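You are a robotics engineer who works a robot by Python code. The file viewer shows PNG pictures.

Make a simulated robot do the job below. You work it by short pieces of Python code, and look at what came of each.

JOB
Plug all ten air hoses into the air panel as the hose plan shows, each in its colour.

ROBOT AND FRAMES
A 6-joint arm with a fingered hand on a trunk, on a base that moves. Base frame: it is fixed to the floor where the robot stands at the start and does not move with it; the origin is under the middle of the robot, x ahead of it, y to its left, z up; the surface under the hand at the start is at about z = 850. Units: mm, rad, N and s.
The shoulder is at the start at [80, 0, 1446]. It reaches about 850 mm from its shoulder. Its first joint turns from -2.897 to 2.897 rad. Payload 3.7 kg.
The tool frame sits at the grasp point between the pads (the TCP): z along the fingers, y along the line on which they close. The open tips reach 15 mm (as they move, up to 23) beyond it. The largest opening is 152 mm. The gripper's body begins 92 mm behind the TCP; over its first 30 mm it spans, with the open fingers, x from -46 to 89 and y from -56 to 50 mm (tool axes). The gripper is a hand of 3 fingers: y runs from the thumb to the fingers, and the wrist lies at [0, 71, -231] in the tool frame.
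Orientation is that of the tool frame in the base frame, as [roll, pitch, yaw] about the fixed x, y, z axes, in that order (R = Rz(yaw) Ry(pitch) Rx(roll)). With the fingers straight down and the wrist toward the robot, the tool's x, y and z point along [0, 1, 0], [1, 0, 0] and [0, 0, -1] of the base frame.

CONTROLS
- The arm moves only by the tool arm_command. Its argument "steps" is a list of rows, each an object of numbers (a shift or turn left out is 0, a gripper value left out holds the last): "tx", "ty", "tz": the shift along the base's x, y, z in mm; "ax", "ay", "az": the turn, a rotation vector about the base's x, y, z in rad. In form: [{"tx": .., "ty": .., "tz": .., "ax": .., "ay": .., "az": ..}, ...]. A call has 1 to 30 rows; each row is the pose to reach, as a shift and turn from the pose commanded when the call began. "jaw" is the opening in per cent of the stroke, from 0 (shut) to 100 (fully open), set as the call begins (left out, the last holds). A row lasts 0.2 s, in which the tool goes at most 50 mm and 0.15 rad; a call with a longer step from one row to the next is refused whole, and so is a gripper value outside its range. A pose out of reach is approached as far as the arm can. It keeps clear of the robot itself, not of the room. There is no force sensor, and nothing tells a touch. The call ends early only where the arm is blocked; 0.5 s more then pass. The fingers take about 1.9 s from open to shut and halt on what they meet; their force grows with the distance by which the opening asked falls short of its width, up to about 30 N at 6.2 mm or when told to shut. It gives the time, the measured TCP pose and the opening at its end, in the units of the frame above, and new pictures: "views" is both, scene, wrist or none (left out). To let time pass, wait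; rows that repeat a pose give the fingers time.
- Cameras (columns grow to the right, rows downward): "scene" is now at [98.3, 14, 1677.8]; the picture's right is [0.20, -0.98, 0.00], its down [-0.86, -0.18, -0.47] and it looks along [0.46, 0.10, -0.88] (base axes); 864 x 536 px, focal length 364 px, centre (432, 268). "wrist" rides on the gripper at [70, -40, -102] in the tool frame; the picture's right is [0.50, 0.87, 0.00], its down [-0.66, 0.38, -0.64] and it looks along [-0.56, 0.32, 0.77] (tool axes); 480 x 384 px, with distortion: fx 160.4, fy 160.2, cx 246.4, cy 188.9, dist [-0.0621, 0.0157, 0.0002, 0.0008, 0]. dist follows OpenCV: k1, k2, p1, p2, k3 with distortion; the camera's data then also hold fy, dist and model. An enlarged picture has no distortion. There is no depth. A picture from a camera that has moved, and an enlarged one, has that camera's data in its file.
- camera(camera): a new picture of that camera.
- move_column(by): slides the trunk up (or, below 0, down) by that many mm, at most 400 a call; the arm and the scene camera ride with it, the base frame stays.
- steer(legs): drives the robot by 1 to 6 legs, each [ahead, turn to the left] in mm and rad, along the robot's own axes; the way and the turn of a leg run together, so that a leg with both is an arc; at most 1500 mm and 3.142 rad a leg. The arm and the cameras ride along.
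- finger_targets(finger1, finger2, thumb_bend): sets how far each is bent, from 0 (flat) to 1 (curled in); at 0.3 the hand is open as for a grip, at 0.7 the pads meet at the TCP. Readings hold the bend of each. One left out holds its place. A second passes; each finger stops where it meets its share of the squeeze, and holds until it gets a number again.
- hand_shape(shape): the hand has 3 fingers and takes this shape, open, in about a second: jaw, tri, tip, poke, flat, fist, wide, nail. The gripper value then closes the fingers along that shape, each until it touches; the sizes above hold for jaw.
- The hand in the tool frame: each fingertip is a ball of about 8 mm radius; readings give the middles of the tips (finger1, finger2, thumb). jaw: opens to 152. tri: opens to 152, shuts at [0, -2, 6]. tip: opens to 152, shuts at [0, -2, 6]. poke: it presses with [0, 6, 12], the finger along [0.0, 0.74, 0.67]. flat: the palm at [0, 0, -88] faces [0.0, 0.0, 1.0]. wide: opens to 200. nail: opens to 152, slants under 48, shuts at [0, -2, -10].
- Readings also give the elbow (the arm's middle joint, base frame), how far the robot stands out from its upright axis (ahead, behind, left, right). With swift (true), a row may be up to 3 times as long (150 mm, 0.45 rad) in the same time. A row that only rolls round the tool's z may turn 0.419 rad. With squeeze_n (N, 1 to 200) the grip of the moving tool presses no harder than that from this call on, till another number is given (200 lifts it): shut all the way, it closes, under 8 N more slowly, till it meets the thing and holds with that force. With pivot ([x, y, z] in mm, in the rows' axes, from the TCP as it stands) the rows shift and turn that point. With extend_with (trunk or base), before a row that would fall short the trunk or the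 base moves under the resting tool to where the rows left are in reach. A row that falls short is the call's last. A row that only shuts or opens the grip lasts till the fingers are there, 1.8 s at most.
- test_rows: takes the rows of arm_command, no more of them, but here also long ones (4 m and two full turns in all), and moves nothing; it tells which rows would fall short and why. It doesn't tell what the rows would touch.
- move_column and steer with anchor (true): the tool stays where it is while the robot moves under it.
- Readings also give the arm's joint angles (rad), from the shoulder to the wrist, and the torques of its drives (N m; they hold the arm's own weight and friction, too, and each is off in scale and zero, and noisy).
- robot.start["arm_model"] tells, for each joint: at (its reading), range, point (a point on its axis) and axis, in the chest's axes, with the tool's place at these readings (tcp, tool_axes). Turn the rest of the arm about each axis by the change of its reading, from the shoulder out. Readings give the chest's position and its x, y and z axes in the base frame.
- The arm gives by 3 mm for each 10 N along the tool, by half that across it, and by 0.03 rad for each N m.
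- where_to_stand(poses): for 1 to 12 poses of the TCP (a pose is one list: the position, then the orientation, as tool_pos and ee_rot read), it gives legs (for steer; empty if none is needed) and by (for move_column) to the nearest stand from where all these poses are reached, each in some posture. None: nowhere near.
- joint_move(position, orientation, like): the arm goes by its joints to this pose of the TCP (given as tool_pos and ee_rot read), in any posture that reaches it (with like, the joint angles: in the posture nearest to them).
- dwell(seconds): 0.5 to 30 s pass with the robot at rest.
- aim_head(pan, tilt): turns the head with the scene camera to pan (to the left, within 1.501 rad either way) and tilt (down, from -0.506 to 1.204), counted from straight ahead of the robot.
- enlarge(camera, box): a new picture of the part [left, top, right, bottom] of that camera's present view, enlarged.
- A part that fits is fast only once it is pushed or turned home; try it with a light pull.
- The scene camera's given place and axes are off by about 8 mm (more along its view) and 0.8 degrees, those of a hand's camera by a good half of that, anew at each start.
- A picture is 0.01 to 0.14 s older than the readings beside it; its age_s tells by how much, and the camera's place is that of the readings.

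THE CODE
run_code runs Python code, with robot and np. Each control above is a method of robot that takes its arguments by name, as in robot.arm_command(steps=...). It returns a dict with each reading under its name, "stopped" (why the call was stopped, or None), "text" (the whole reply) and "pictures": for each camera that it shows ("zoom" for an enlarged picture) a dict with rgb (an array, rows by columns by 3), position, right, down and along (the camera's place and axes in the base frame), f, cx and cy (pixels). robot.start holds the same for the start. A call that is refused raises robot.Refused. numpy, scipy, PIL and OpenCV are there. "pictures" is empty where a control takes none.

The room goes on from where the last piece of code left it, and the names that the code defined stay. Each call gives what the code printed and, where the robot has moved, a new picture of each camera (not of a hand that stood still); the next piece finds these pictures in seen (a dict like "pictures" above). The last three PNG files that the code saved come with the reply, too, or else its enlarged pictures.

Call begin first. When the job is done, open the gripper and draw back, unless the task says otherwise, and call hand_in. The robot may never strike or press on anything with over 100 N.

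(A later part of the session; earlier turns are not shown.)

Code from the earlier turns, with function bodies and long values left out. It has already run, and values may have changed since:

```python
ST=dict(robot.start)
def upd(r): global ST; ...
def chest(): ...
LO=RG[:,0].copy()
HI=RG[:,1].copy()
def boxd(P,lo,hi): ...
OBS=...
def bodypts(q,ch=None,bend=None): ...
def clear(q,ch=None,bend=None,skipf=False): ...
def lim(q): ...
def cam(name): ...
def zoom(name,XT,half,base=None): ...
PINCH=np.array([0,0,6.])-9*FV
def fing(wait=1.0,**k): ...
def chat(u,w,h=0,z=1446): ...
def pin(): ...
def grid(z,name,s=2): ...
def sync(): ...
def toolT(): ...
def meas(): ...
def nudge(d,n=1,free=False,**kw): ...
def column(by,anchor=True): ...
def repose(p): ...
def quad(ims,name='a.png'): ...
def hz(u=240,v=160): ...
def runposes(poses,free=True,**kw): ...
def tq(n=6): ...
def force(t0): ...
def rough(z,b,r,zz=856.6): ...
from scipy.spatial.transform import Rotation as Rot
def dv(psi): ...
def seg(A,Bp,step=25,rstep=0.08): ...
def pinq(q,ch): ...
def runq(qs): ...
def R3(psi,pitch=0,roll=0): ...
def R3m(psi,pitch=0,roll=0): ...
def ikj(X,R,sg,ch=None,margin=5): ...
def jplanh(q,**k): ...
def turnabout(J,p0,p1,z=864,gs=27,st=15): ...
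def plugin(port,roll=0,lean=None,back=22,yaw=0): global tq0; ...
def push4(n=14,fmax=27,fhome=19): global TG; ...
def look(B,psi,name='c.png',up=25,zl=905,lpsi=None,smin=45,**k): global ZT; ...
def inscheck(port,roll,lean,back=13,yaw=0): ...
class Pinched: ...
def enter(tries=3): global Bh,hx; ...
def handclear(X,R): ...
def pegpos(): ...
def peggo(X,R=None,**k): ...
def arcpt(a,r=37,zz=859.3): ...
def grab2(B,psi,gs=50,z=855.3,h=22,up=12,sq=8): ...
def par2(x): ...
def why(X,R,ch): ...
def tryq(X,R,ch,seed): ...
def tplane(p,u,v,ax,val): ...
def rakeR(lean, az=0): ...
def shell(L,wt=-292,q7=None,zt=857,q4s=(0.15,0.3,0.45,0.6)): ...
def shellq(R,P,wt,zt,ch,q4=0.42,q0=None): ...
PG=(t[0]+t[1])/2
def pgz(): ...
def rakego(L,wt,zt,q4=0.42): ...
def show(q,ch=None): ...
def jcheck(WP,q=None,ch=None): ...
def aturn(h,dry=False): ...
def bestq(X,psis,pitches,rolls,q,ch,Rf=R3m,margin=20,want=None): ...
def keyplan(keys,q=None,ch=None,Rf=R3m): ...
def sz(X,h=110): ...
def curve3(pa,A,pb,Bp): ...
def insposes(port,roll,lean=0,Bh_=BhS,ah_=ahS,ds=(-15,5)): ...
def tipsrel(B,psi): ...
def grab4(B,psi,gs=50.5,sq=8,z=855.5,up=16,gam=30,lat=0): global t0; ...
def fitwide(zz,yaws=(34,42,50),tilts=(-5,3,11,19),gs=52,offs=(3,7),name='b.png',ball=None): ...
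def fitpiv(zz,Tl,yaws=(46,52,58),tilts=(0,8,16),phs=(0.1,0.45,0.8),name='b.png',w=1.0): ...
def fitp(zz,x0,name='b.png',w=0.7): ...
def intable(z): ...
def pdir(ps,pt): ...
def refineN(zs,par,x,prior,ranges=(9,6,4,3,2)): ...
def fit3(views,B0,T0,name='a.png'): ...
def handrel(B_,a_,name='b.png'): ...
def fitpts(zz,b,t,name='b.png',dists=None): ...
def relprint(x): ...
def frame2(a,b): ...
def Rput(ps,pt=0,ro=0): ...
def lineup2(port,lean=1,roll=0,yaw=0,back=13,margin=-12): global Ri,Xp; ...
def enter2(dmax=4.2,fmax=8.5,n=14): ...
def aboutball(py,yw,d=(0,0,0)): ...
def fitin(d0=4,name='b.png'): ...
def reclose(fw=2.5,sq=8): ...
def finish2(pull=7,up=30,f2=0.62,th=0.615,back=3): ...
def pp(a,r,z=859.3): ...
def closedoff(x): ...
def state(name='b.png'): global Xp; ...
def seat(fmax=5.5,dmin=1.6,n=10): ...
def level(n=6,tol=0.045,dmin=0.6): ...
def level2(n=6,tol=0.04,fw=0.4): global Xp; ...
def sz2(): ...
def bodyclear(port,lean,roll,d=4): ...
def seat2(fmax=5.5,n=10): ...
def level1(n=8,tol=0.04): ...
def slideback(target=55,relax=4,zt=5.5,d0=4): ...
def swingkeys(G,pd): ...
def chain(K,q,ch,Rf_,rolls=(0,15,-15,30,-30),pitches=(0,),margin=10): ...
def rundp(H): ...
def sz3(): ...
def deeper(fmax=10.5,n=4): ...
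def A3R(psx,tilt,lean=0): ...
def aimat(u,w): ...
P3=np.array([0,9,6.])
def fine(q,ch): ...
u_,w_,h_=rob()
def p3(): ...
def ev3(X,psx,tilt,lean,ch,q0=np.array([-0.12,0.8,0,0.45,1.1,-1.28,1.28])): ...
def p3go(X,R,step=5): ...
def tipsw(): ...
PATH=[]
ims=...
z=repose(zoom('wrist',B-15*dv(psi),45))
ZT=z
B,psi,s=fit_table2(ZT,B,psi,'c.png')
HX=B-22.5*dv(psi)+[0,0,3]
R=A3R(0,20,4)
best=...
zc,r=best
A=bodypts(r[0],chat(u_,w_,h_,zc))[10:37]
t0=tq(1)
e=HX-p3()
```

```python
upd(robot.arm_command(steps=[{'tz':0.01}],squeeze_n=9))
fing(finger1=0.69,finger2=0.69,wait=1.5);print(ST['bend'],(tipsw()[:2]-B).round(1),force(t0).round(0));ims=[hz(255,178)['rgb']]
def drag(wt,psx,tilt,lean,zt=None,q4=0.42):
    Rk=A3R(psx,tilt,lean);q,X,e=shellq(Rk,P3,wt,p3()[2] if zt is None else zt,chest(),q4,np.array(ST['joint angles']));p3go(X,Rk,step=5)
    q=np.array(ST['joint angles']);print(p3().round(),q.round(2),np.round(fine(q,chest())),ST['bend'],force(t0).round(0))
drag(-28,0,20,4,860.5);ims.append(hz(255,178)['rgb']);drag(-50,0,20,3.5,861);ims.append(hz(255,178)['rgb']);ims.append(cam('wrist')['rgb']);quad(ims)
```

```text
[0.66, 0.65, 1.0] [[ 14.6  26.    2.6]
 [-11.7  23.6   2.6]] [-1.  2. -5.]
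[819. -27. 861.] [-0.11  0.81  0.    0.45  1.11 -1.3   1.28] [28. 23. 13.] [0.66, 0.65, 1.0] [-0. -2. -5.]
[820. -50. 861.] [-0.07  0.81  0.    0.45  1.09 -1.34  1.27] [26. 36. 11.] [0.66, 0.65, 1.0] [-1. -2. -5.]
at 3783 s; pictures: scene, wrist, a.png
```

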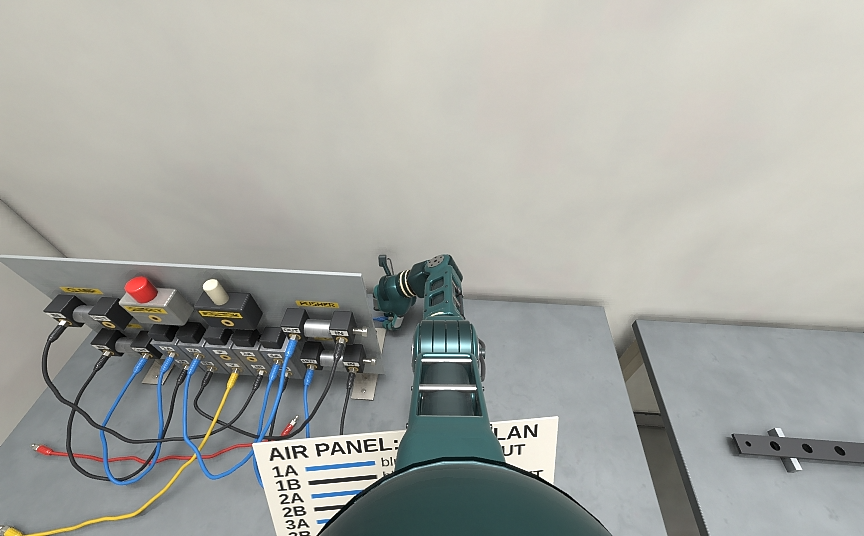

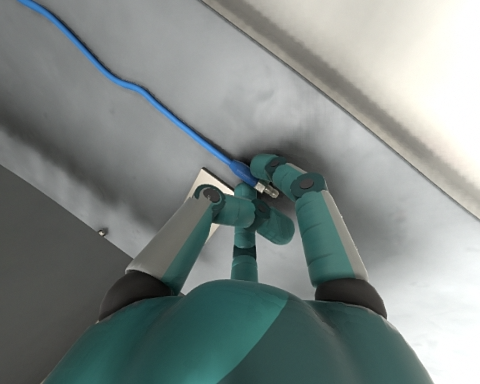

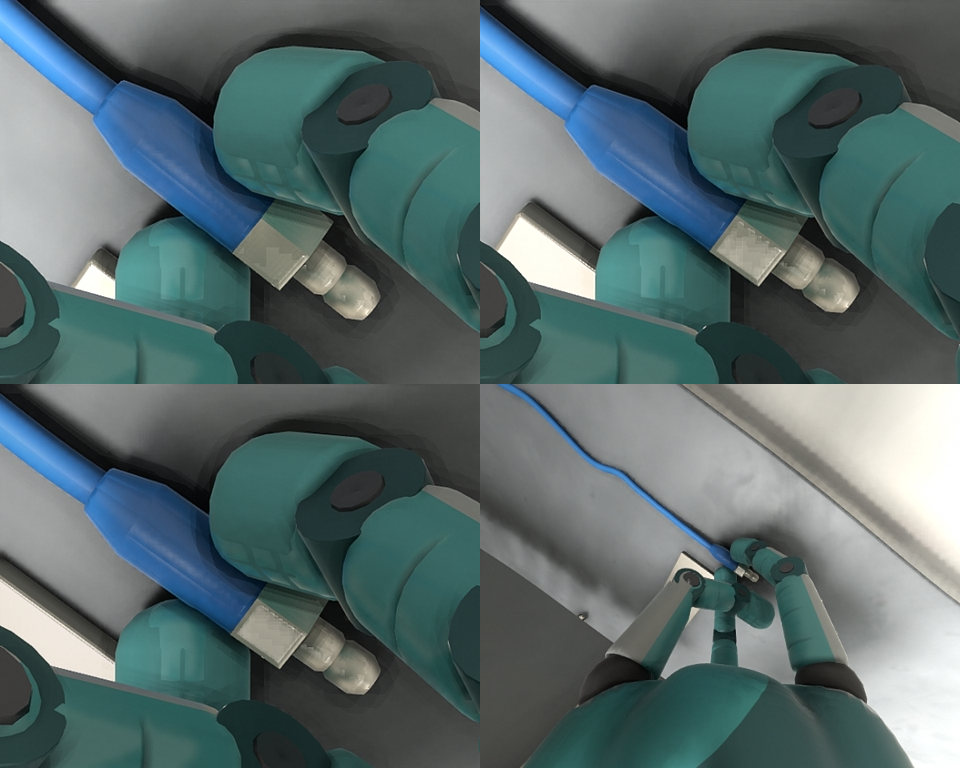

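```python
import inspect
upd(robot.dwell(seconds=0.5)) if False else None
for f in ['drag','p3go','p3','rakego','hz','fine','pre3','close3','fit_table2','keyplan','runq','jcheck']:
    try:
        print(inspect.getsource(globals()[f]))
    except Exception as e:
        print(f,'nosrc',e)
print(ST.keys())
```

```text
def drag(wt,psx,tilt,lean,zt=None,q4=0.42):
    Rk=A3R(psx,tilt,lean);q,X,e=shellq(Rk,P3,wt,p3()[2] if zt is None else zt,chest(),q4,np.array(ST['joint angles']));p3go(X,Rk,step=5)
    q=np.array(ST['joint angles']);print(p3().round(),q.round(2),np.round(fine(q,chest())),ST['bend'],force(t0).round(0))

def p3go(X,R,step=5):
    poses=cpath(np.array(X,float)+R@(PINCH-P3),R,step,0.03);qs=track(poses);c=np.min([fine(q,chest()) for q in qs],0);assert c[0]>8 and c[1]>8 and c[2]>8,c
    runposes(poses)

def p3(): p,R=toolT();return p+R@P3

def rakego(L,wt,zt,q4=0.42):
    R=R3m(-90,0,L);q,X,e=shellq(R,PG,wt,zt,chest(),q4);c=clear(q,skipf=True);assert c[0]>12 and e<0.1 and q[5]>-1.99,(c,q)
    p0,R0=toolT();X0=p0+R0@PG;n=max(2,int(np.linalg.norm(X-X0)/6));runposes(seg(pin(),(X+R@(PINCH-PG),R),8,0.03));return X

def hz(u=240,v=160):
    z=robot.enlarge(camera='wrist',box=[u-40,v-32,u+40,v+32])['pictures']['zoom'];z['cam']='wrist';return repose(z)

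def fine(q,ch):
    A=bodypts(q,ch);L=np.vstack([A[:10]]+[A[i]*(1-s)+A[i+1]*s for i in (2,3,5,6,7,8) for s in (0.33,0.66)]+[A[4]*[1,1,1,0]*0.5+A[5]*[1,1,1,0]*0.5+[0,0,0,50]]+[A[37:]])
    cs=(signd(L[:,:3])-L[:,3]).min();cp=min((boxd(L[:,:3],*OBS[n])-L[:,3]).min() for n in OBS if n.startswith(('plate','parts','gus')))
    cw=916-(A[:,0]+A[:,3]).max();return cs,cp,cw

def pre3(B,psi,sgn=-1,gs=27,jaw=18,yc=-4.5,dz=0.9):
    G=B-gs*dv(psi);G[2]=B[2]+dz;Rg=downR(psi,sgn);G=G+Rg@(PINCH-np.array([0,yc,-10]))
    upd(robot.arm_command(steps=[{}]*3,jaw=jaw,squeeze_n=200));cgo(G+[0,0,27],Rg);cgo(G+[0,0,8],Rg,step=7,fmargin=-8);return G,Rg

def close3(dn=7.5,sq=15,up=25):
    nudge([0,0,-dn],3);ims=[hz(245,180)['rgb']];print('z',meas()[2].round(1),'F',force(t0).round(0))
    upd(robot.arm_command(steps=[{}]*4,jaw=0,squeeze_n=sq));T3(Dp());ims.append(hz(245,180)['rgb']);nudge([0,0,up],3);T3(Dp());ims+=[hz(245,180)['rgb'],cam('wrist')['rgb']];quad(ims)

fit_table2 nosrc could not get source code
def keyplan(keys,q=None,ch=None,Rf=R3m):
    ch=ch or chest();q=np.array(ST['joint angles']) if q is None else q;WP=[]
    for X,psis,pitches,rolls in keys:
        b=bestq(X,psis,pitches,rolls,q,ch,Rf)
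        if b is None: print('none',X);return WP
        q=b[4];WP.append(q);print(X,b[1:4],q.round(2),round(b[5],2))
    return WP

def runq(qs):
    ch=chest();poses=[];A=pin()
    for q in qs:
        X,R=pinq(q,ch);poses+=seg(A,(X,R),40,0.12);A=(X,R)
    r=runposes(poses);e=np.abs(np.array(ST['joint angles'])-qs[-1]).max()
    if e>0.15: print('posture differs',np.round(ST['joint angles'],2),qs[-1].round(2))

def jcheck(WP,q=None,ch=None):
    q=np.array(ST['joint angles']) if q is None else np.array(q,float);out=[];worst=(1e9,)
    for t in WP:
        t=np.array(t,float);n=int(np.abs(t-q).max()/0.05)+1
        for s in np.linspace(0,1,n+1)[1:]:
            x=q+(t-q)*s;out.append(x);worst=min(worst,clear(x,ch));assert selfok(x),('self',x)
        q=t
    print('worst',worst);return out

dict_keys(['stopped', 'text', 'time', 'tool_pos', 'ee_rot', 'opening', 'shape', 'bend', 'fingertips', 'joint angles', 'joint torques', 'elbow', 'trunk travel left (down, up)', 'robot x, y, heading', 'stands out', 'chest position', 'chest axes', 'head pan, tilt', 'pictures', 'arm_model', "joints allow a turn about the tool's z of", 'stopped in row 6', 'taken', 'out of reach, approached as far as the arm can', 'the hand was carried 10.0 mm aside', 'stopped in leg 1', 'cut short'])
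at 3783 s; pictures: none, as the robot has not moved
```

```python
import inspect
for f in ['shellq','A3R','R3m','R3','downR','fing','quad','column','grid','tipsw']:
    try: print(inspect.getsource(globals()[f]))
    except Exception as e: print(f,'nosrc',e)
q=np.array(ST['joint angles']);ch=chest();print(q.round(2),p3().round(),ST['bend'],ST['chest position'])
for wt,ps,ti,le in [(-100,-2,20,3),(-150,-2,20,2),(-200,-4,20,0),(-260,-8,20,0),(-320,-12,20,0),(-380,-16,20,0)]:
    for q4 in (0.42,0.3):
        qq,X,e=shellq(A3R(ps,ti,le),P3,wt,861,ch,q4,q);print(wt,q4,np.round(X),qq.round(2),round(e,2),np.round(fine(qq,ch)))
quad([hz(255,178)['rgb'],cam('wrist')['rgb'],cam('scene')['rgb']])
```

```text
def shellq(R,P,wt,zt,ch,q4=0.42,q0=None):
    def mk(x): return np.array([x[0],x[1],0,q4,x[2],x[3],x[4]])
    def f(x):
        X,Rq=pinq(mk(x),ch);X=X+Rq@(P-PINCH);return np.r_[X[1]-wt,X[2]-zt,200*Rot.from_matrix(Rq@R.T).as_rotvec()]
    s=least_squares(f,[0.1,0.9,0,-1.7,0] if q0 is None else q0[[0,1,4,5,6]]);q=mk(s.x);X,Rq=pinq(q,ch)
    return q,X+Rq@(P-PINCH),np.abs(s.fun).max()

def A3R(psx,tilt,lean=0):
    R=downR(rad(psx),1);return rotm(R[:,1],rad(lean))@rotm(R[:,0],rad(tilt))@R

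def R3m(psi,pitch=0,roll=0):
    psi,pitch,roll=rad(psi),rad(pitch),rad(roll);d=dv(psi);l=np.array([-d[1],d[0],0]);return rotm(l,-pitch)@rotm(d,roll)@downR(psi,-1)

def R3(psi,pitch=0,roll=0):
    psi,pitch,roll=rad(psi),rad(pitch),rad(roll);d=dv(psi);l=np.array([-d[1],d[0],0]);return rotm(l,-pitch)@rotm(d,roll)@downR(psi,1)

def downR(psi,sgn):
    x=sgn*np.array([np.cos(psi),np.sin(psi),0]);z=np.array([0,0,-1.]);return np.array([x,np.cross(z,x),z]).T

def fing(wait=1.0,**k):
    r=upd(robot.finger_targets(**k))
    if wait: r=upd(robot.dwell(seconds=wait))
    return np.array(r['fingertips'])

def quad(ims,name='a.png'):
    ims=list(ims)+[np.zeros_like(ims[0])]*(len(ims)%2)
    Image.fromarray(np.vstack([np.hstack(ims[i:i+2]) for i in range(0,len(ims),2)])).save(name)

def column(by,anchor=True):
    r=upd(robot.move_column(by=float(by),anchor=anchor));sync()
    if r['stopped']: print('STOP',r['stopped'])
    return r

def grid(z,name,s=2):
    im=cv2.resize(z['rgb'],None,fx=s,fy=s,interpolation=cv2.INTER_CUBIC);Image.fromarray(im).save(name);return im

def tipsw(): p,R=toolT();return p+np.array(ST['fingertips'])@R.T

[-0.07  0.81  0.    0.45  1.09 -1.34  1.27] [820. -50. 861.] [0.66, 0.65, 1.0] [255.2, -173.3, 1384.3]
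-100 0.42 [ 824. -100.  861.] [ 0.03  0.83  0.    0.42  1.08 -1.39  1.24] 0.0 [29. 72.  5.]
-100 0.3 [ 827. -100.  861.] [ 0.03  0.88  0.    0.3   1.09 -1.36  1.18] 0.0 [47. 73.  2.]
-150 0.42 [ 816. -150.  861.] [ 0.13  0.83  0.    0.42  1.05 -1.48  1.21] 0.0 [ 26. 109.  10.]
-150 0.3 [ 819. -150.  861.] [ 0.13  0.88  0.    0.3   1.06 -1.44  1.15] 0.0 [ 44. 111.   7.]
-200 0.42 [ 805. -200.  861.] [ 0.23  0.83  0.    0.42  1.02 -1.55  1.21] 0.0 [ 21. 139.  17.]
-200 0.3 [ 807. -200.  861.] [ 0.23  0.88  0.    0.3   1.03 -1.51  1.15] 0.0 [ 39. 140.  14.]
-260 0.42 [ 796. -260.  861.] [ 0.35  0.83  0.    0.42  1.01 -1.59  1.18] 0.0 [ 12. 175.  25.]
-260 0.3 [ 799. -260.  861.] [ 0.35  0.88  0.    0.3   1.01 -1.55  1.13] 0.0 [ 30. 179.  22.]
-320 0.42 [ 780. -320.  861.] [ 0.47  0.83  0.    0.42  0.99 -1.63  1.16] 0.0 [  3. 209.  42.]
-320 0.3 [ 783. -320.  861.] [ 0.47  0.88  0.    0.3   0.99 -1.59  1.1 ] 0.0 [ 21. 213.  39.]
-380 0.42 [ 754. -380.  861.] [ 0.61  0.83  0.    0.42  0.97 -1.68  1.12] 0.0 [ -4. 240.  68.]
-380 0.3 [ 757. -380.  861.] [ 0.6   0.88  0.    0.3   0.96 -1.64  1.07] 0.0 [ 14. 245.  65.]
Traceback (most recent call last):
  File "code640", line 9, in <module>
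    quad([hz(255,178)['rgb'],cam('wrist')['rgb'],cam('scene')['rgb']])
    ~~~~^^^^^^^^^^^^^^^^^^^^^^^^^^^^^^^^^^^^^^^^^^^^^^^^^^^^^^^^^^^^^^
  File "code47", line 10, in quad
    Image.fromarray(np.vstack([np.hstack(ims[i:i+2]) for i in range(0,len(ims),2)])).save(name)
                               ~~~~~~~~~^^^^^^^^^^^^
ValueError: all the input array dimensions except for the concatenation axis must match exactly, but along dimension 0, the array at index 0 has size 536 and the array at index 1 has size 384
at 3783 s; pictures: 4893_zoom.png
```

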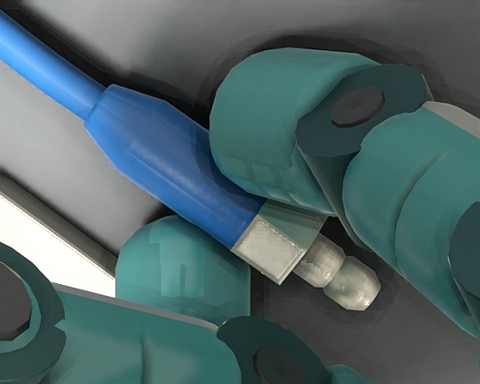

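```python
q=np.array(ST['joint angles']);ch=chest();print(np.round(fine(q,ch)))
R=toolT()[1];print(R.round(2))
for wt,ps,ti,le,q4 in [(-50,0,20,3,0.45),(-100,-2,20,3,0.5),(-100,-2,20,0,0.46),(-100,-2,24,3,0.46),(-100,-2,16,3,0.46),(-100,-6,20,3,0.46),(-100,2,20,3,0.46),(-150,-2,20,2,0.44),(-150,-2,20,0,0.42)]:
    qq,X,e=shellq(A3R(ps,ti,le),P3,wt,861,ch,q4,q);print(wt,ps,ti,le,q4,np.round(X),qq.round(2),round(e,2),np.round(fine(qq,ch)),np.round(Rot.from_matrix(A3R(ps,ti,le)@R.T).as_rotvec(),3))
```

```text
[26. 36. 11.]
[[ 1.    0.02  0.06]
 [ 0.   -0.94  0.34]
 [ 0.06 -0.34 -0.94]]
-50 0 20 3 0.45 [817. -50. 861.] [-0.07  0.81  0.    0.45  1.09 -1.34  1.28] 0.0 [27. 36. 11.] [ 0.     0.01  -0.001]
-100 -2 20 3 0.5 [ 821. -100.  861.] [ 0.03  0.79  0.    0.5   1.07 -1.41  1.28] 0.0 [17. 70.  8.] [ 0.     0.01  -0.036]
-100 -2 20 0 0.46 [ 812. -100.  861.] [ 0.03  0.81  0.    0.46  1.07 -1.42  1.3 ] 0.0 [23. 69. 10.] [ 0.001  0.063 -0.036]
-100 -2 24 3 0.46 [ 815. -100.  861.] [ 0.06  0.79  0.    0.46  1.14 -1.44  1.22] 0.0 [16. 73. 14.] [ 0.07   0.009 -0.032]
-100 -2 16 3 0.46 [ 828. -100.  861.] [ 0.    0.82  0.    0.46  1.01 -1.36  1.3 ] 0.0 [30. 69. -0.] [-0.069  0.012 -0.04 ]
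-100 -6 20 3 0.46 [ 832. -100.  861.] [ 0.03  0.81  0.    0.46  1.09 -1.34  1.29] 0.0 [23. 76. -4.] [ 0.001  0.01  -0.106]
-100 2 20 3 0.46 [ 813. -100.  861.] [ 0.03  0.81  0.    0.46  1.06 -1.46  1.22] 0.0 [23. 66. 16.] [-0.     0.01   0.033]
-150 -2 20 2 0.44 [ 815. -150.  861.] [ 0.13  0.82  0.    0.44  1.05 -1.48  1.22] 0.0 [ 23. 109.  11.] [ 0.001  0.028 -0.036]
-150 -2 20 0 0.42 [ 809. -150.  861.] [ 0.13  0.83  0.    0.42  1.04 -1.49  1.24] 0.0 [ 26. 107.  13.] [ 0.001  0.063 -0.036]
at 3783 s; pictures: none, as the robot has not moved
```

```python
ims=[]
drag(-100,1,20,2,zt=861.5,q4=0.45);ims.append(hz(255,178)['rgb'])
drag(-150,0,20,2,zt=861.5,q4=0.42);ims.append(hz(255,178)['rgb'])
drag(-200,-2,20,1,zt=861.5,q4=0.40);ims.append(hz(255,178)['rgb'])
ims.append(cam('wrist')['rgb']);quad(ims)
```

```text
[ 812. -100.  862.] [ 0.03  0.81  0.    0.46  1.06 -1.44  1.25] [24. 66. 14.] [0.66, 0.65, 1.0] [-1. -2. -4.]
[ 811. -150.  862.] [ 0.13  0.82  0.    0.44  1.04 -1.51  1.21] [ 23. 105.  16.] [0.66, 0.65, 1.0] [-1. -2. -6.]
[ 804. -200.  862.] [ 0.23  0.84  0.    0.39  1.02 -1.56  1.17] [ 26. 137.  19.] [0.66, 0.64, 1.0] [-0. -1. -4.]
at 3790 s; pictures: scene, wrist, a.png
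```

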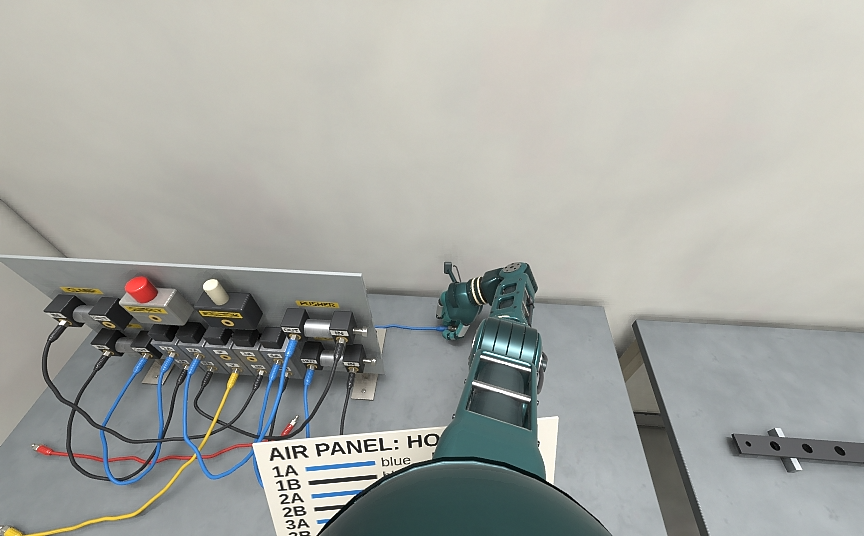

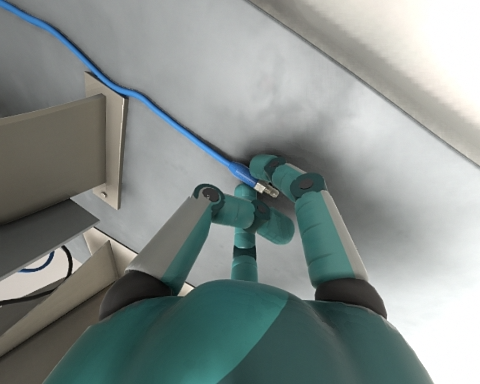

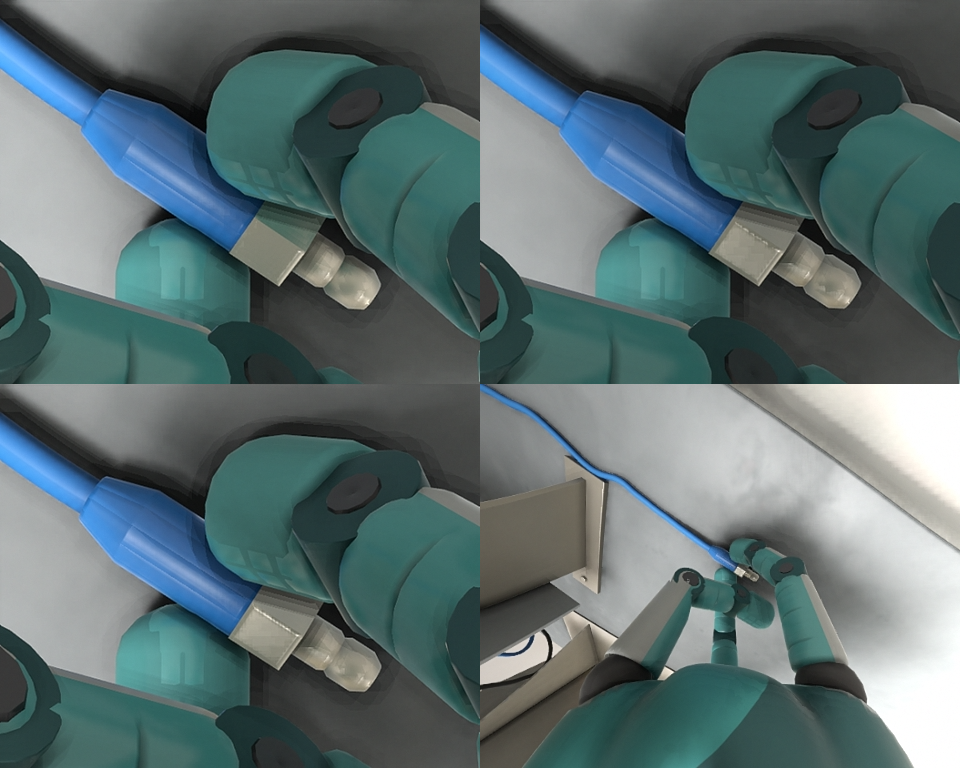

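```python
ims=[]
drag(-260,-6,20,0,zt=861.5,q4=0.36);ims.append(hz(255,178)['rgb'])
drag(-320,-11,20,0,zt=861.5,q4=0.31);ims.append(hz(255,178)['rgb'])
drag(-380,-16,20,0,zt=861.5,q4=0.29);ims.append(hz(255,178)['rgb'])
ims.append(cam('wrist')['rgb']);quad(ims)
```

```text
[ 793. -260.  861.] [ 0.35  0.88  0.    0.3   1.   -1.59  1.11] [ 30. 181.  28.] [0.67, 0.64, 1.0] [-1. -1. -6.]
[ 781. -320.  861.] [ 0.47  0.93  0.    0.2   0.98 -1.58  1.05] [ 35. 219.  40.] [0.67, 0.64, 1.0] [-3. -1. -6.]
[ 759. -380.  862.] [ 0.6   0.88  0.    0.3   0.96 -1.64  1.07] [ 14. 246.  64.] [0.67, 0.64, 0.98] [-2. -1. -3.]
at 3800 s; pictures: scene, wrist, a.png
```

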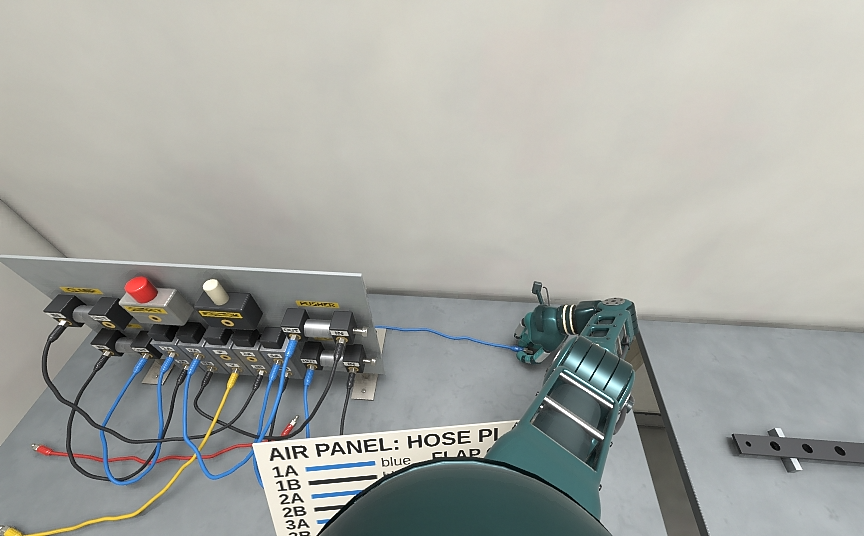

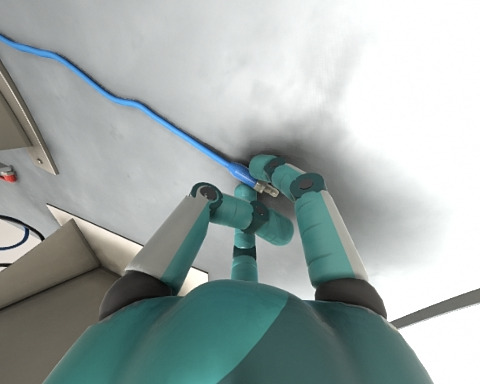

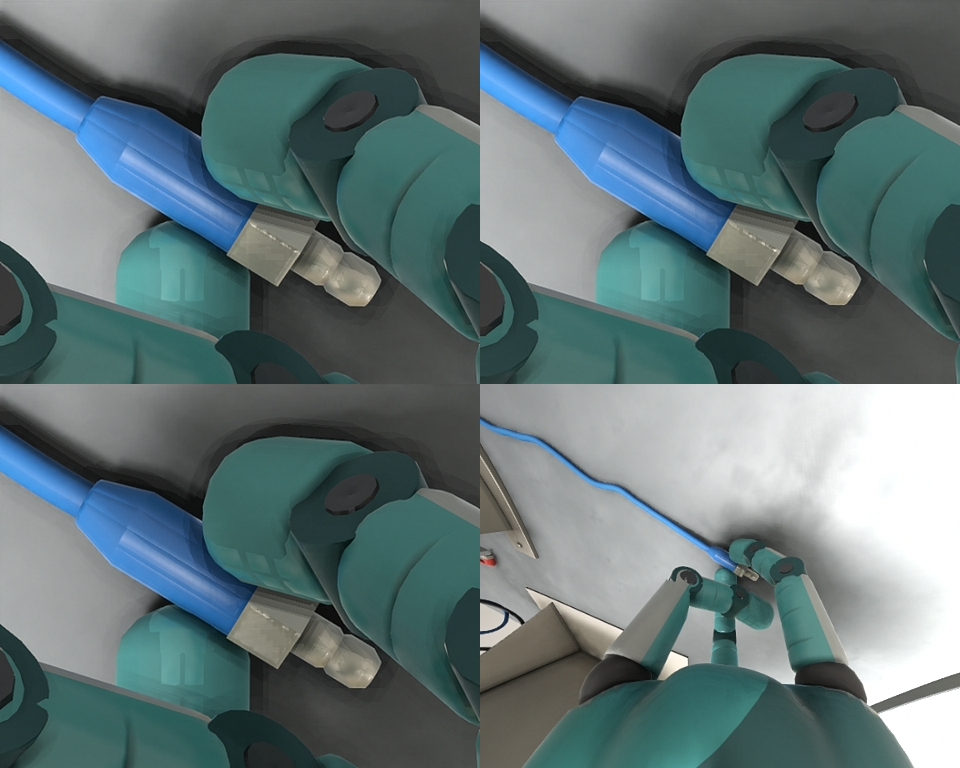

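```python
q=np.array(ST['joint angles']);ch=chest()
for wt,ps,ti,le,q4 in [(-410,-22,20,0,0.25),(-440,-28,20,0,0.25),(-440,-28,20,0,0.15),(-470,-32,20,0,0.2),(-470,-32,20,-3,0.2),(-500,-36,20,0,0.2)]:
    qq,X,e=shellq(A3R(ps,ti,le),P3,wt,861,ch,q4,q);print(wt,ps,ti,le,q4,np.round(X),qq.round(2),round(e,2),np.round(fine(qq,ch)),round(clear(qq,skipf=True)[0]))
print(PG,PINCH,P3)
```

```text
-410 -22 20 0 0.25 [ 753. -410.  861.] [ 0.66  0.9   0.    0.25  0.98 -1.59  1.07] 0.0 [ 22. 261.  71.] 22
-440 -28 20 0 0.25 [ 746. -440.  861.] [ 0.72  0.9   0.    0.25  1.   -1.55  1.09] 0.0 [ 27. 274.  80.] 27
-440 -28 20 0 0.15 [ 745. -440.  861.] [ 0.72  0.94  0.    0.15  1.   -1.52  1.04] 0.0 [ 41. 278.  81.] 40
-470 -32 20 0 0.2 [ 730. -470.  861.] [ 0.79  0.92  0.    0.2   1.   -1.54  1.07] 0.0 [ 41. 289.  98.] 41
-470 -32 20 -3 0.2 [ 715. -470.  861.] [ 0.81  0.92  0.    0.2   0.98 -1.57  1.11] 0.0 [ 43. 292. 107.] 43
-500 -36 20 0 0.2 [ 711. -500.  861.] [ 0.86  0.92  0.    0.2   1.   -1.54  1.07] 0.0 [ 51. 302. 119.] 51
[0.2  9.05 6.2 ] [ -6.   -3.5 -10. ] [0. 9. 6.]
at 3800 s; pictures: none, as the robot has not moved
```

```python
ch=chest()
for X,ps in [((730,-470),-122),((715,-470),-122),((711,-500),-126),((700,-500),-130)]:
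  for dzc in (0,-30,-60):
    c2=(ch[0]+[0,0,dzc],ch[1])
    for nm,Rf,sg in (('R3',R3,1),('R3m',R3m,-1)):
        for ro in (0,8,-8):
            for sg2 in (1,-1):
                b=ikj(np.array([X[0],X[1],858.]),Rf(ps,0,ro),sg2,c2)
                if b is not None: print(X,ps,dzc,nm,ro,b[0],b[1].round(2),clear(b[1],c2,skipf=True))
```

```text
(730, -470) -122 -30 R3m 8 0.12 [ 0.51  0.94  0.    0.39  0.02 -1.89  0.04] (12.3, 'sign', 4)
(711, -500) -126 -30 R3m 8 0.11 [ 0.58  0.94  0.    0.4   0.02 -1.89  0.04] (6.6, 'sign', 4)
at 3800 s; pictures: none, as the robot has not moved
```

```python
ch=chest();print(LO,HI)
PN=np.array([0,-4.5,-10.])
for wt,ps in [(-380,-106),(-440,-118),(-470,-122),(-500,-126)]:
  for dzc in (20,0,-20):
    c2=(ch[0]+[0,0,dzc],ch[1])
    for nm,Rf,q0 in (('R3',R3,np.array([0.6,0.9,0,0.4,0,-1.8,3.0])),('R3m',R3m,np.array([0.6,0.9,0,0.4,0,-1.8,0]))):
        for ro in (0,6,12,-6,-12):
            qq,X,e=shellq(Rf(ps,0,ro),PN,wt,857,c2,0.35,q0)
            c=clear(qq,c2,skipf=True)
            if e<0.1 and lim(qq)>0.02 and c[0]>8: print(wt,ps,dzc,nm,ro,X.round(),qq.round(2),c)
```

```text
[-2.862 -1.152  0.     0.035 -2.862 -2.007 -3.002] [2.862 2.164 0.    2.566 2.862 0.96  3.002]
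-380 -106 20 R3m 0 [ 702. -380.  857.] [ 0.35  0.85  0.    0.35 -0.06 -1.89 -0.08] (36.6, 'sign', 4)
-380 -106 20 R3m 6 [ 731. -380.  857.] [ 0.34  0.86  0.    0.35 -0.04 -1.8  -0.06] (41.9, 'sign', 4)
-380 -106 20 R3m 12 [ 760. -380.  857.] [ 0.32  0.87  0.    0.35 -0.02 -1.71 -0.05] (45.6, 'sign', 4)
-380 -106 20 R3m -6 [ 671. -380.  857.] [ 0.37  0.83  0.    0.35 -0.08 -1.98 -0.1 ] (29.5, 'sign', 4)
-380 -106 0 R3m 0 [ 715. -380.  857.] [ 0.35  0.89  0.    0.35 -0.05 -1.93 -0.07] (32.7, 'sign', 4)
-380 -106 0 R3m 6 [ 744. -380.  857.] [ 0.33  0.9   0.    0.35 -0.03 -1.84 -0.06] (38.1, 'sign', 4)
-380 -106 0 R3m 12 [ 772. -380.  857.] [ 0.32  0.91  0.    0.35 -0.02 -1.75 -0.04] (41.8, 'sign', 4)
-380 -106 -20 R3m 0 [ 727. -380.  857.] [ 0.34  0.92  0.    0.35 -0.05 -1.97 -0.07] (29.7, 'sign', 4)
-380 -106 -20 R3m 6 [ 756. -380.  857.] [ 0.32  0.94  0.    0.35 -0.03 -1.88 -0.05] (35.1, 'sign', 4)
-380 -106 -20 R3m 12 [ 783. -380.  857.] [ 0.31  0.94  0.    0.35 -0.02 -1.78 -0.04] (38.8, 'sign', 4)
-440 -118 20 R3m 0 [ 673. -440.  857.] [ 0.52  0.85  0.    0.35 -0.02 -1.9  -0.03] (26.2, 'sign', 4)
-440 -118 20 R3m 6 [ 704. -440.  857.] [ 0.49  0.86  0.    0.35 -0.   -1.8  -0.01] (32.0, 'sign', 4)
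-440 -118 20 R3m 12 [ 734. -440.  857.] [ 0.46  0.87  0.    0.35  0.01 -1.71  0.02] (36.3, 'sign', 4)
-440 -118 20 R3m -6 [ 639. -440.  857.] [ 0.55  0.83  0.    0.35 -0.05 -1.98 -0.07] (19.2, 'sign', 4)
-440 -118 0 R3m 0 [ 687. -440.  857.] [ 0.5   0.89  0.    0.35 -0.01 -1.93 -0.02] (20.8, 'sign', 4)
-440 -118 0 R3m 6 [ 718. -440.  857.] [ 0.48  0.9   0.    0.35  0.   -1.84  0.01] (27.1, 'sign', 4)
-440 -118 0 R3m 12 [ 747. -440.  857.] [ 0.45  0.91  0.    0.35  0.02 -1.75  0.03] (31.7, 'sign', 4)
-440 -118 -20 R3m 0 [ 700. -440.  857.] [ 0.49  0.92  0.    0.35 -0.01 -1.97 -0.01] (16.4, 'sign', 4)
-440 -118 -20 R3m 6 [ 730. -440.  857.] [ 0.46  0.94  0.    0.35  0.01 -1.88  0.02] (22.8, 'sign', 4)
-440 -118 -20 R3m 12 [ 759. -440.  857.] [ 0.44  0.94  0.    0.35  0.02 -1.78  0.04] (27.5, 'sign', 4)
-470 -122 20 R3m 0 [ 653. -470.  857.] [ 0.6   0.85  0.    0.35 -0.03 -1.9  -0.04] (23.3, 'sign', 4)
-470 -122 20 R3m 6 [ 687. -470.  857.] [ 0.56  0.86  0.    0.35 -0.01 -1.8  -0.01] (28.2, 'sign', 4)
-470 -122 20 R3m 12 [ 718. -470.  857.] [ 0.53  0.87  0.    0.35  0.01 -1.71  0.02] (32.2, 'sign', 4)
-470 -122 20 R3m -6 [ 618. -470.  857.] [ 0.63  0.83  0.    0.35 -0.06 -1.98 -0.08] (18.1, 'sign', 4)
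-470 -122 0 R3m 0 [ 668. -470.  857.] [ 0.58  0.89  0.    0.35 -0.02 -1.93 -0.03] (16.6, 'sign', 4)
-470 -122 0 R3m 6 [ 701. -470.  857.] [ 0.55  0.9   0.    0.35  0.   -1.84  0.  ] (22.0, 'sign', 4)
-470 -122 0 R3m 12 [ 731. -470.  857.] [ 0.52  0.91  0.    0.35  0.02 -1.75  0.03] (26.5, 'sign', 4)
-470 -122 -20 R3m 0 [ 682. -470.  857.] [ 0.57  0.92  0.    0.35 -0.01 -1.97 -0.02] (11.1, 'sign', 4)
-470 -122 -20 R3m 6 [ 714. -470.  857.] [ 0.53  0.94  0.    0.35  0.01 -1.88  0.02] (16.9, 'sign', 4)
-470 -122 -20 R3m 12 [ 744. -470.  857.] [ 0.51  0.94  0.    0.35  0.02 -1.78  0.05] (21.8, 'sign', 4)
-500 -126 20 R3m 0 [ 630. -500.  857.] [ 0.68  0.85  0.    0.35 -0.04 -1.89 -0.06] (25.5, 'sign', 4)
-500 -126 20 R3m 6 [ 666. -500.  857.] [ 0.64  0.86  0.    0.35 -0.01 -1.8  -0.02] (27.8, 'sign', 4)
-500 -126 20 R3m 12 [ 699. -500.  857.] [ 0.6   0.87  0.    0.35  0.01 -1.71  0.02] (29.9, 'sign', 4)
-500 -126 20 R3m -6 [ 593. -500.  857.] [ 0.73  0.83  0.    0.35 -0.08 -1.98 -0.1 ] (23.5, 'sign', 4)
-500 -126 0 R3m 0 [ 646. -500.  857.] [ 0.66  0.89  0.    0.35 -0.03 -1.93 -0.04] (17.6, 'sign', 4)
-500 -126 0 R3m 6 [ 681. -500.  857.] [ 0.62  0.9   0.    0.35 -0.   -1.84 -0.  ] (20.6, 'sign', 4)
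-500 -126 0 R3m 12 [ 713. -500.  857.] [ 0.59  0.91  0.    0.35  0.02 -1.75  0.03] (23.3, 'sign', 4)
-500 -126 -20 R3m 0 [ 661. -500.  857.] [ 0.65  0.92  0.    0.35 -0.02 -1.97 -0.02] (11.0, 'sign', 4)
-500 -126 -20 R3m 6 [ 694. -500.  857.] [ 0.61  0.94  0.    0.35  0.01 -1.88  0.01] (14.5, 'sign', 4)
-500 -126 -20 R3m 12 [ 726. -500.  857.] [ 0.57  0.94  0.    0.35  0.02 -1.78  0.05] (17.7, 'sign', 4)
at 3800 s; pictures: none, as the robot has not moved
```

```python
q=np.array(ST['joint angles']);ch=chest()
qq,X,e=shellq(A3R(-18,20,-4),P3,-390,861.5,ch,0.27,q);print(X.round(),qq.round(2),np.round(fine(qq,ch)))
drag(-390,-18,20,-4,zt=861.5,q4=0.27)
quad([hz(255,178)['rgb'],cam('wrist')['rgb']])
print(tipsw().round(1))
```

```text
[ 740. -390.  862.] [ 0.63  0.89  0.    0.27  0.95 -1.66  1.12] [ 19. 254.  75.]
[ 740. -390.  861.] [ 0.63  0.87  0.    0.31  0.95 -1.67  1.13] [ 13. 252.  75.] [0.67, 0.64, 1.0] [-4. -0. -5.]
[[ 750.3 -389.7  859.5]
 [ 724.3 -384.   860.9]
 [ 731.5 -424.6  896.2]]
at 3801 s; pictures: scene, wrist, a.png
```

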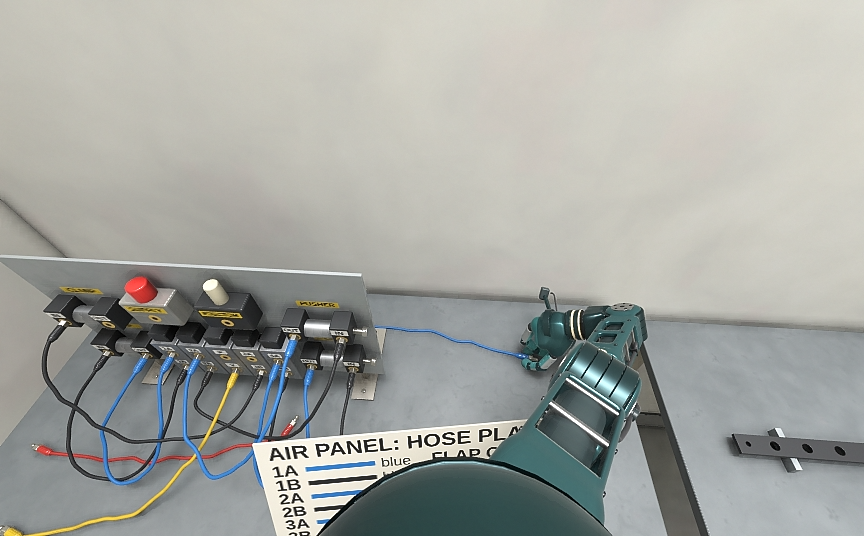

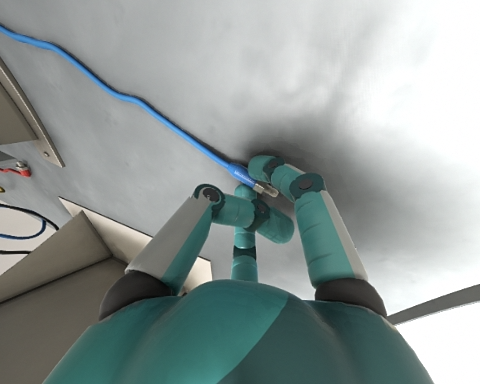

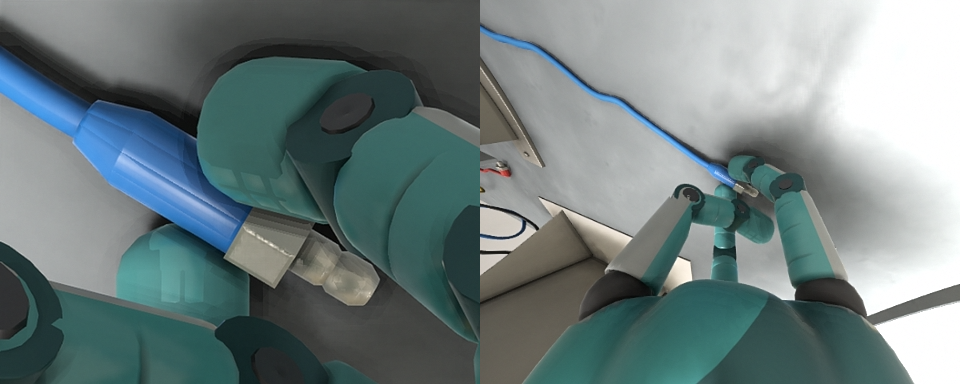

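```python
fing(0.6,finger1=0.58,finger2=0.56)
column(70,anchor=False)
fing(0.5,finger1=0.4,finger2=0.4)
fing(0.5,thumb_bend=0.4)
upd(robot.hand_shape(shape='nail'));upd(robot.arm_command(steps=[{}]*4,jaw=22,squeeze_n=200));sync()
print(np.round(ST['joint angles'],2),pin()[0].round(),ST['chest position'])
```

```text
[ 0.63  0.87  0.    0.32  0.95 -1.67  1.14] [ 736. -382.  948.] [256.6, -174.6, 1454.0]
at 3812 s; pictures: scene, wrist
```

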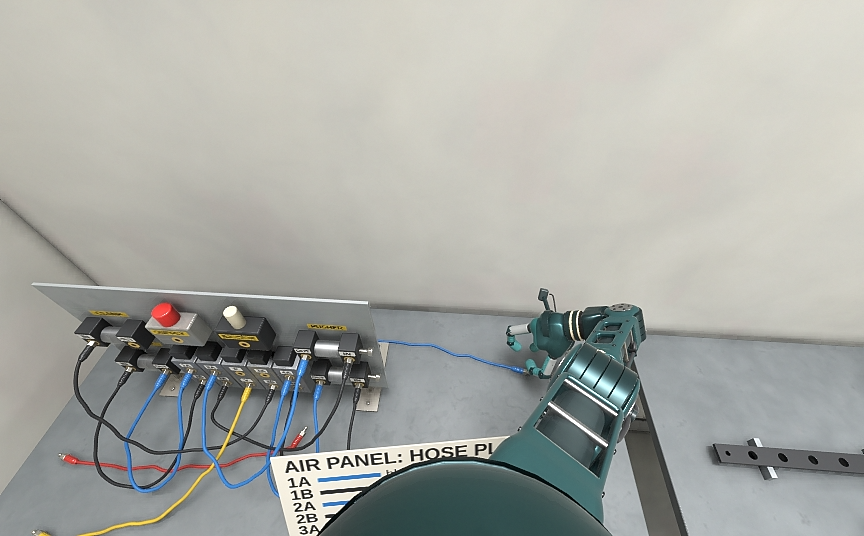

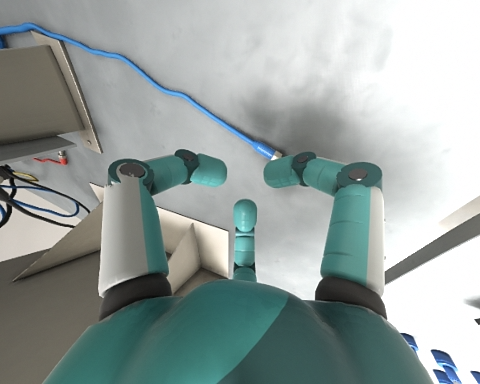

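```python
ch=chest();PN=np.array([0,-4.5,-10.])
qq,X,e=shellq(R3m(-106,0,4),PN,-388,857+70,ch,0.35,np.array([0.6,0.9,0,0.4,0,-1.8,0]));print(X.round(),qq.round(2),clear(qq,ch))
qs=jcheck([qq]);print(np.min([fine(x,ch) for x in qs],0), min(pinq(x,ch)[0][2] for x in qs))
```

```text
[ 734. -388.  927.] [ 0.35  0.9   0.    0.35 -0.05 -1.87 -0.08] (67.5, 'table', 36)
worst (61.2, 'table', 36)
[ 78.037 189.339  74.808] 920.0459905260262
at 3812 s; pictures: none, as the robot has not moved
```

```python
runq(qs);column(-40,anchor=False);print(np.round(ST['joint angles'],2),pin()[0].round())
import inspect
z=hz(245,172);grid(z,'a.png')
```

```text
[ 0.35  0.94  0.    0.26 -0.05 -1.83 -0.08] [ 732. -395.  890.]
(zz, B0, psi0, name='a.png', quiet=False, dpsi=21, span=70, zb=856.6)
at 3818 s; pictures: scene, wrist, a.png
```

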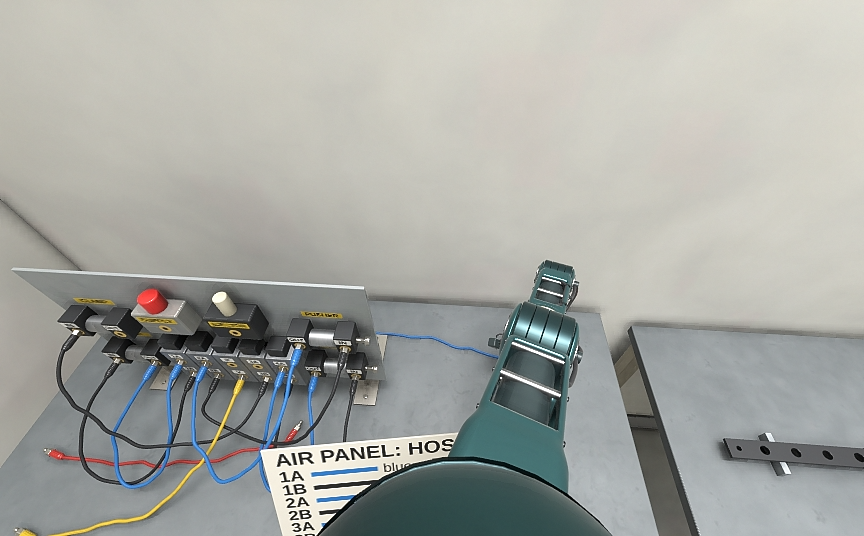

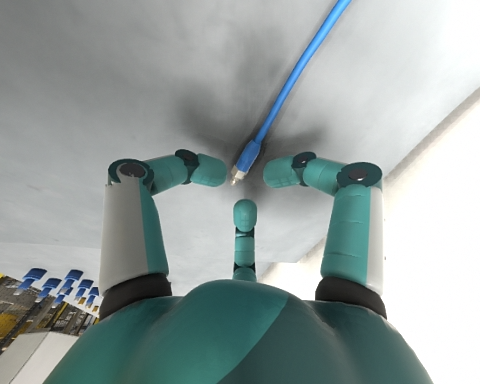

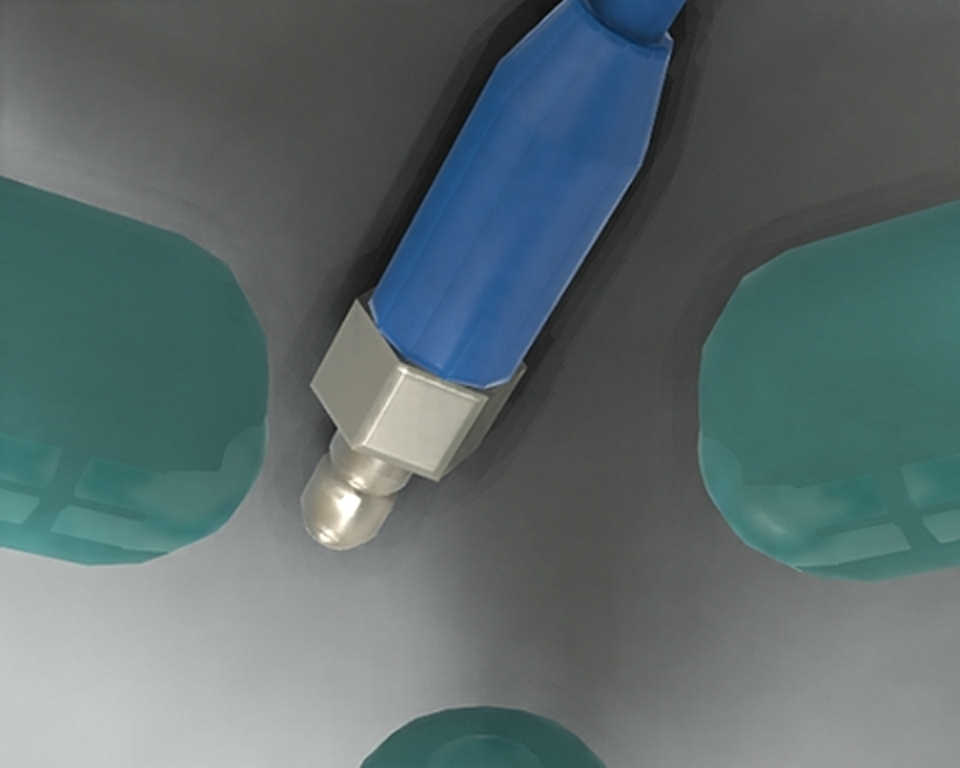

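```python
B,psi=rough(z,(345/2,510/2),(625/2,15/2))
B,psi,s=fit_table2(z,B,psi,'c.png');print(B,np.degrees(psi),s,pin()[0].round(1),np.round(ST['joint angles'],2))
```

```text
rough [ 731.6 -412.1  856.6] -102.0 49.1
table fit [ 731.5 -411.4  856.7] psi -102.6 pitch 0.1 score 69
[ 731.47  -411.369  856.714] -102.57019308037968 69.28512861299188 [ 731.6 -395.   889.6] [ 0.35  0.94  0.    0.26 -0.05 -1.83 -0.08]
at 3818 s; pictures: c.png
```

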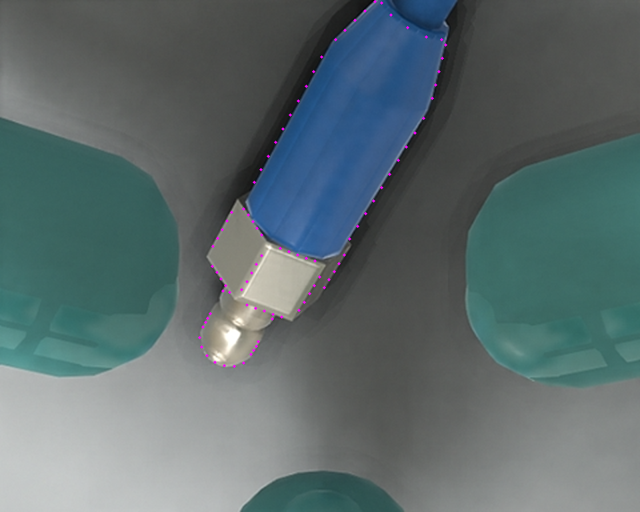

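```python
ro=5;Rg=R3m(np.degrees(psi),0,ro);G=B-27*dv(psi);G[2]=B[2]+0.9;G=G+Rg@(PINCH-np.array([0,-4.5,-10]))
ch=chest();q=np.array(ST['joint angles'])
for dzc,dz in ((0,30),(-22,8),(-28,8),(-28,0),(-22,0)):
    c2=(ch[0]+[0,0,dzc],ch[1]);qq,e=tryq(G+[0,0,dz],Rg,c2,q);print(dzc,dz,qq.round(2),round(e,2),clear(qq,c2,skipf=True))
```

```text
0 30 [ 0.34  0.89  0.    0.36 -0.07 -1.86 -0.12] 0.01 (61.2, 'sign', 4)
-22 8 [ 0.34  0.89  0.    0.36 -0.07 -1.86 -0.12] 0.01 (42.1, 'sign', 4)
-28 8 [ 0.34  0.85  0.    0.47 -0.08 -1.93 -0.13] 0.0 (24.1, 'sign', 4)
-28 0 [ 0.34  0.92  0.    0.28 -0.07 -1.81 -0.12] 0.04 (47.7, 'sign', 4)
-22 0 [ 0.34  0.88  0.    0.36 -0.07 -1.84 -0.12] 2.73 (38.8, 'sign', 4)
at 3818 s; pictures: none, as the robot has not moved
```

```python
upd(robot.arm_command(steps=[{}]*3,jaw=18,squeeze_n=200))
runposes(seg(pin(),(G+[0,0,30],Rg),6,0.03));print(meas().round(1),(G+[0,0,30]).round(1),np.round(ST['joint angles'],2))
column(G[2]+8-meas()[2],anchor=False);print(meas().round(1),G.round(1),tipsw().round(1),np.round(ST['joint angles'],2))
t0=tq(1);z=hz(245,180);quad([z['rgb'],cam('wrist')['rgb']])
```

```text
[ 738.3 -392.5  886.6] [ 737.  -391.1  887.7] [ 0.34  0.97  0.    0.21 -0.07 -1.78 -0.12]
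[ 737.9 -391.7  866.2] [ 737.  -391.1  857.7] [[ 757.2 -370.6  867.4]
 [ 748.6 -407.   868. ]
 [ 721.5 -381.8  864.5]] [ 0.34  0.95  0.    0.23 -0.07 -1.79 -0.12]
at 3822 s; pictures: scene, wrist, a.png
```

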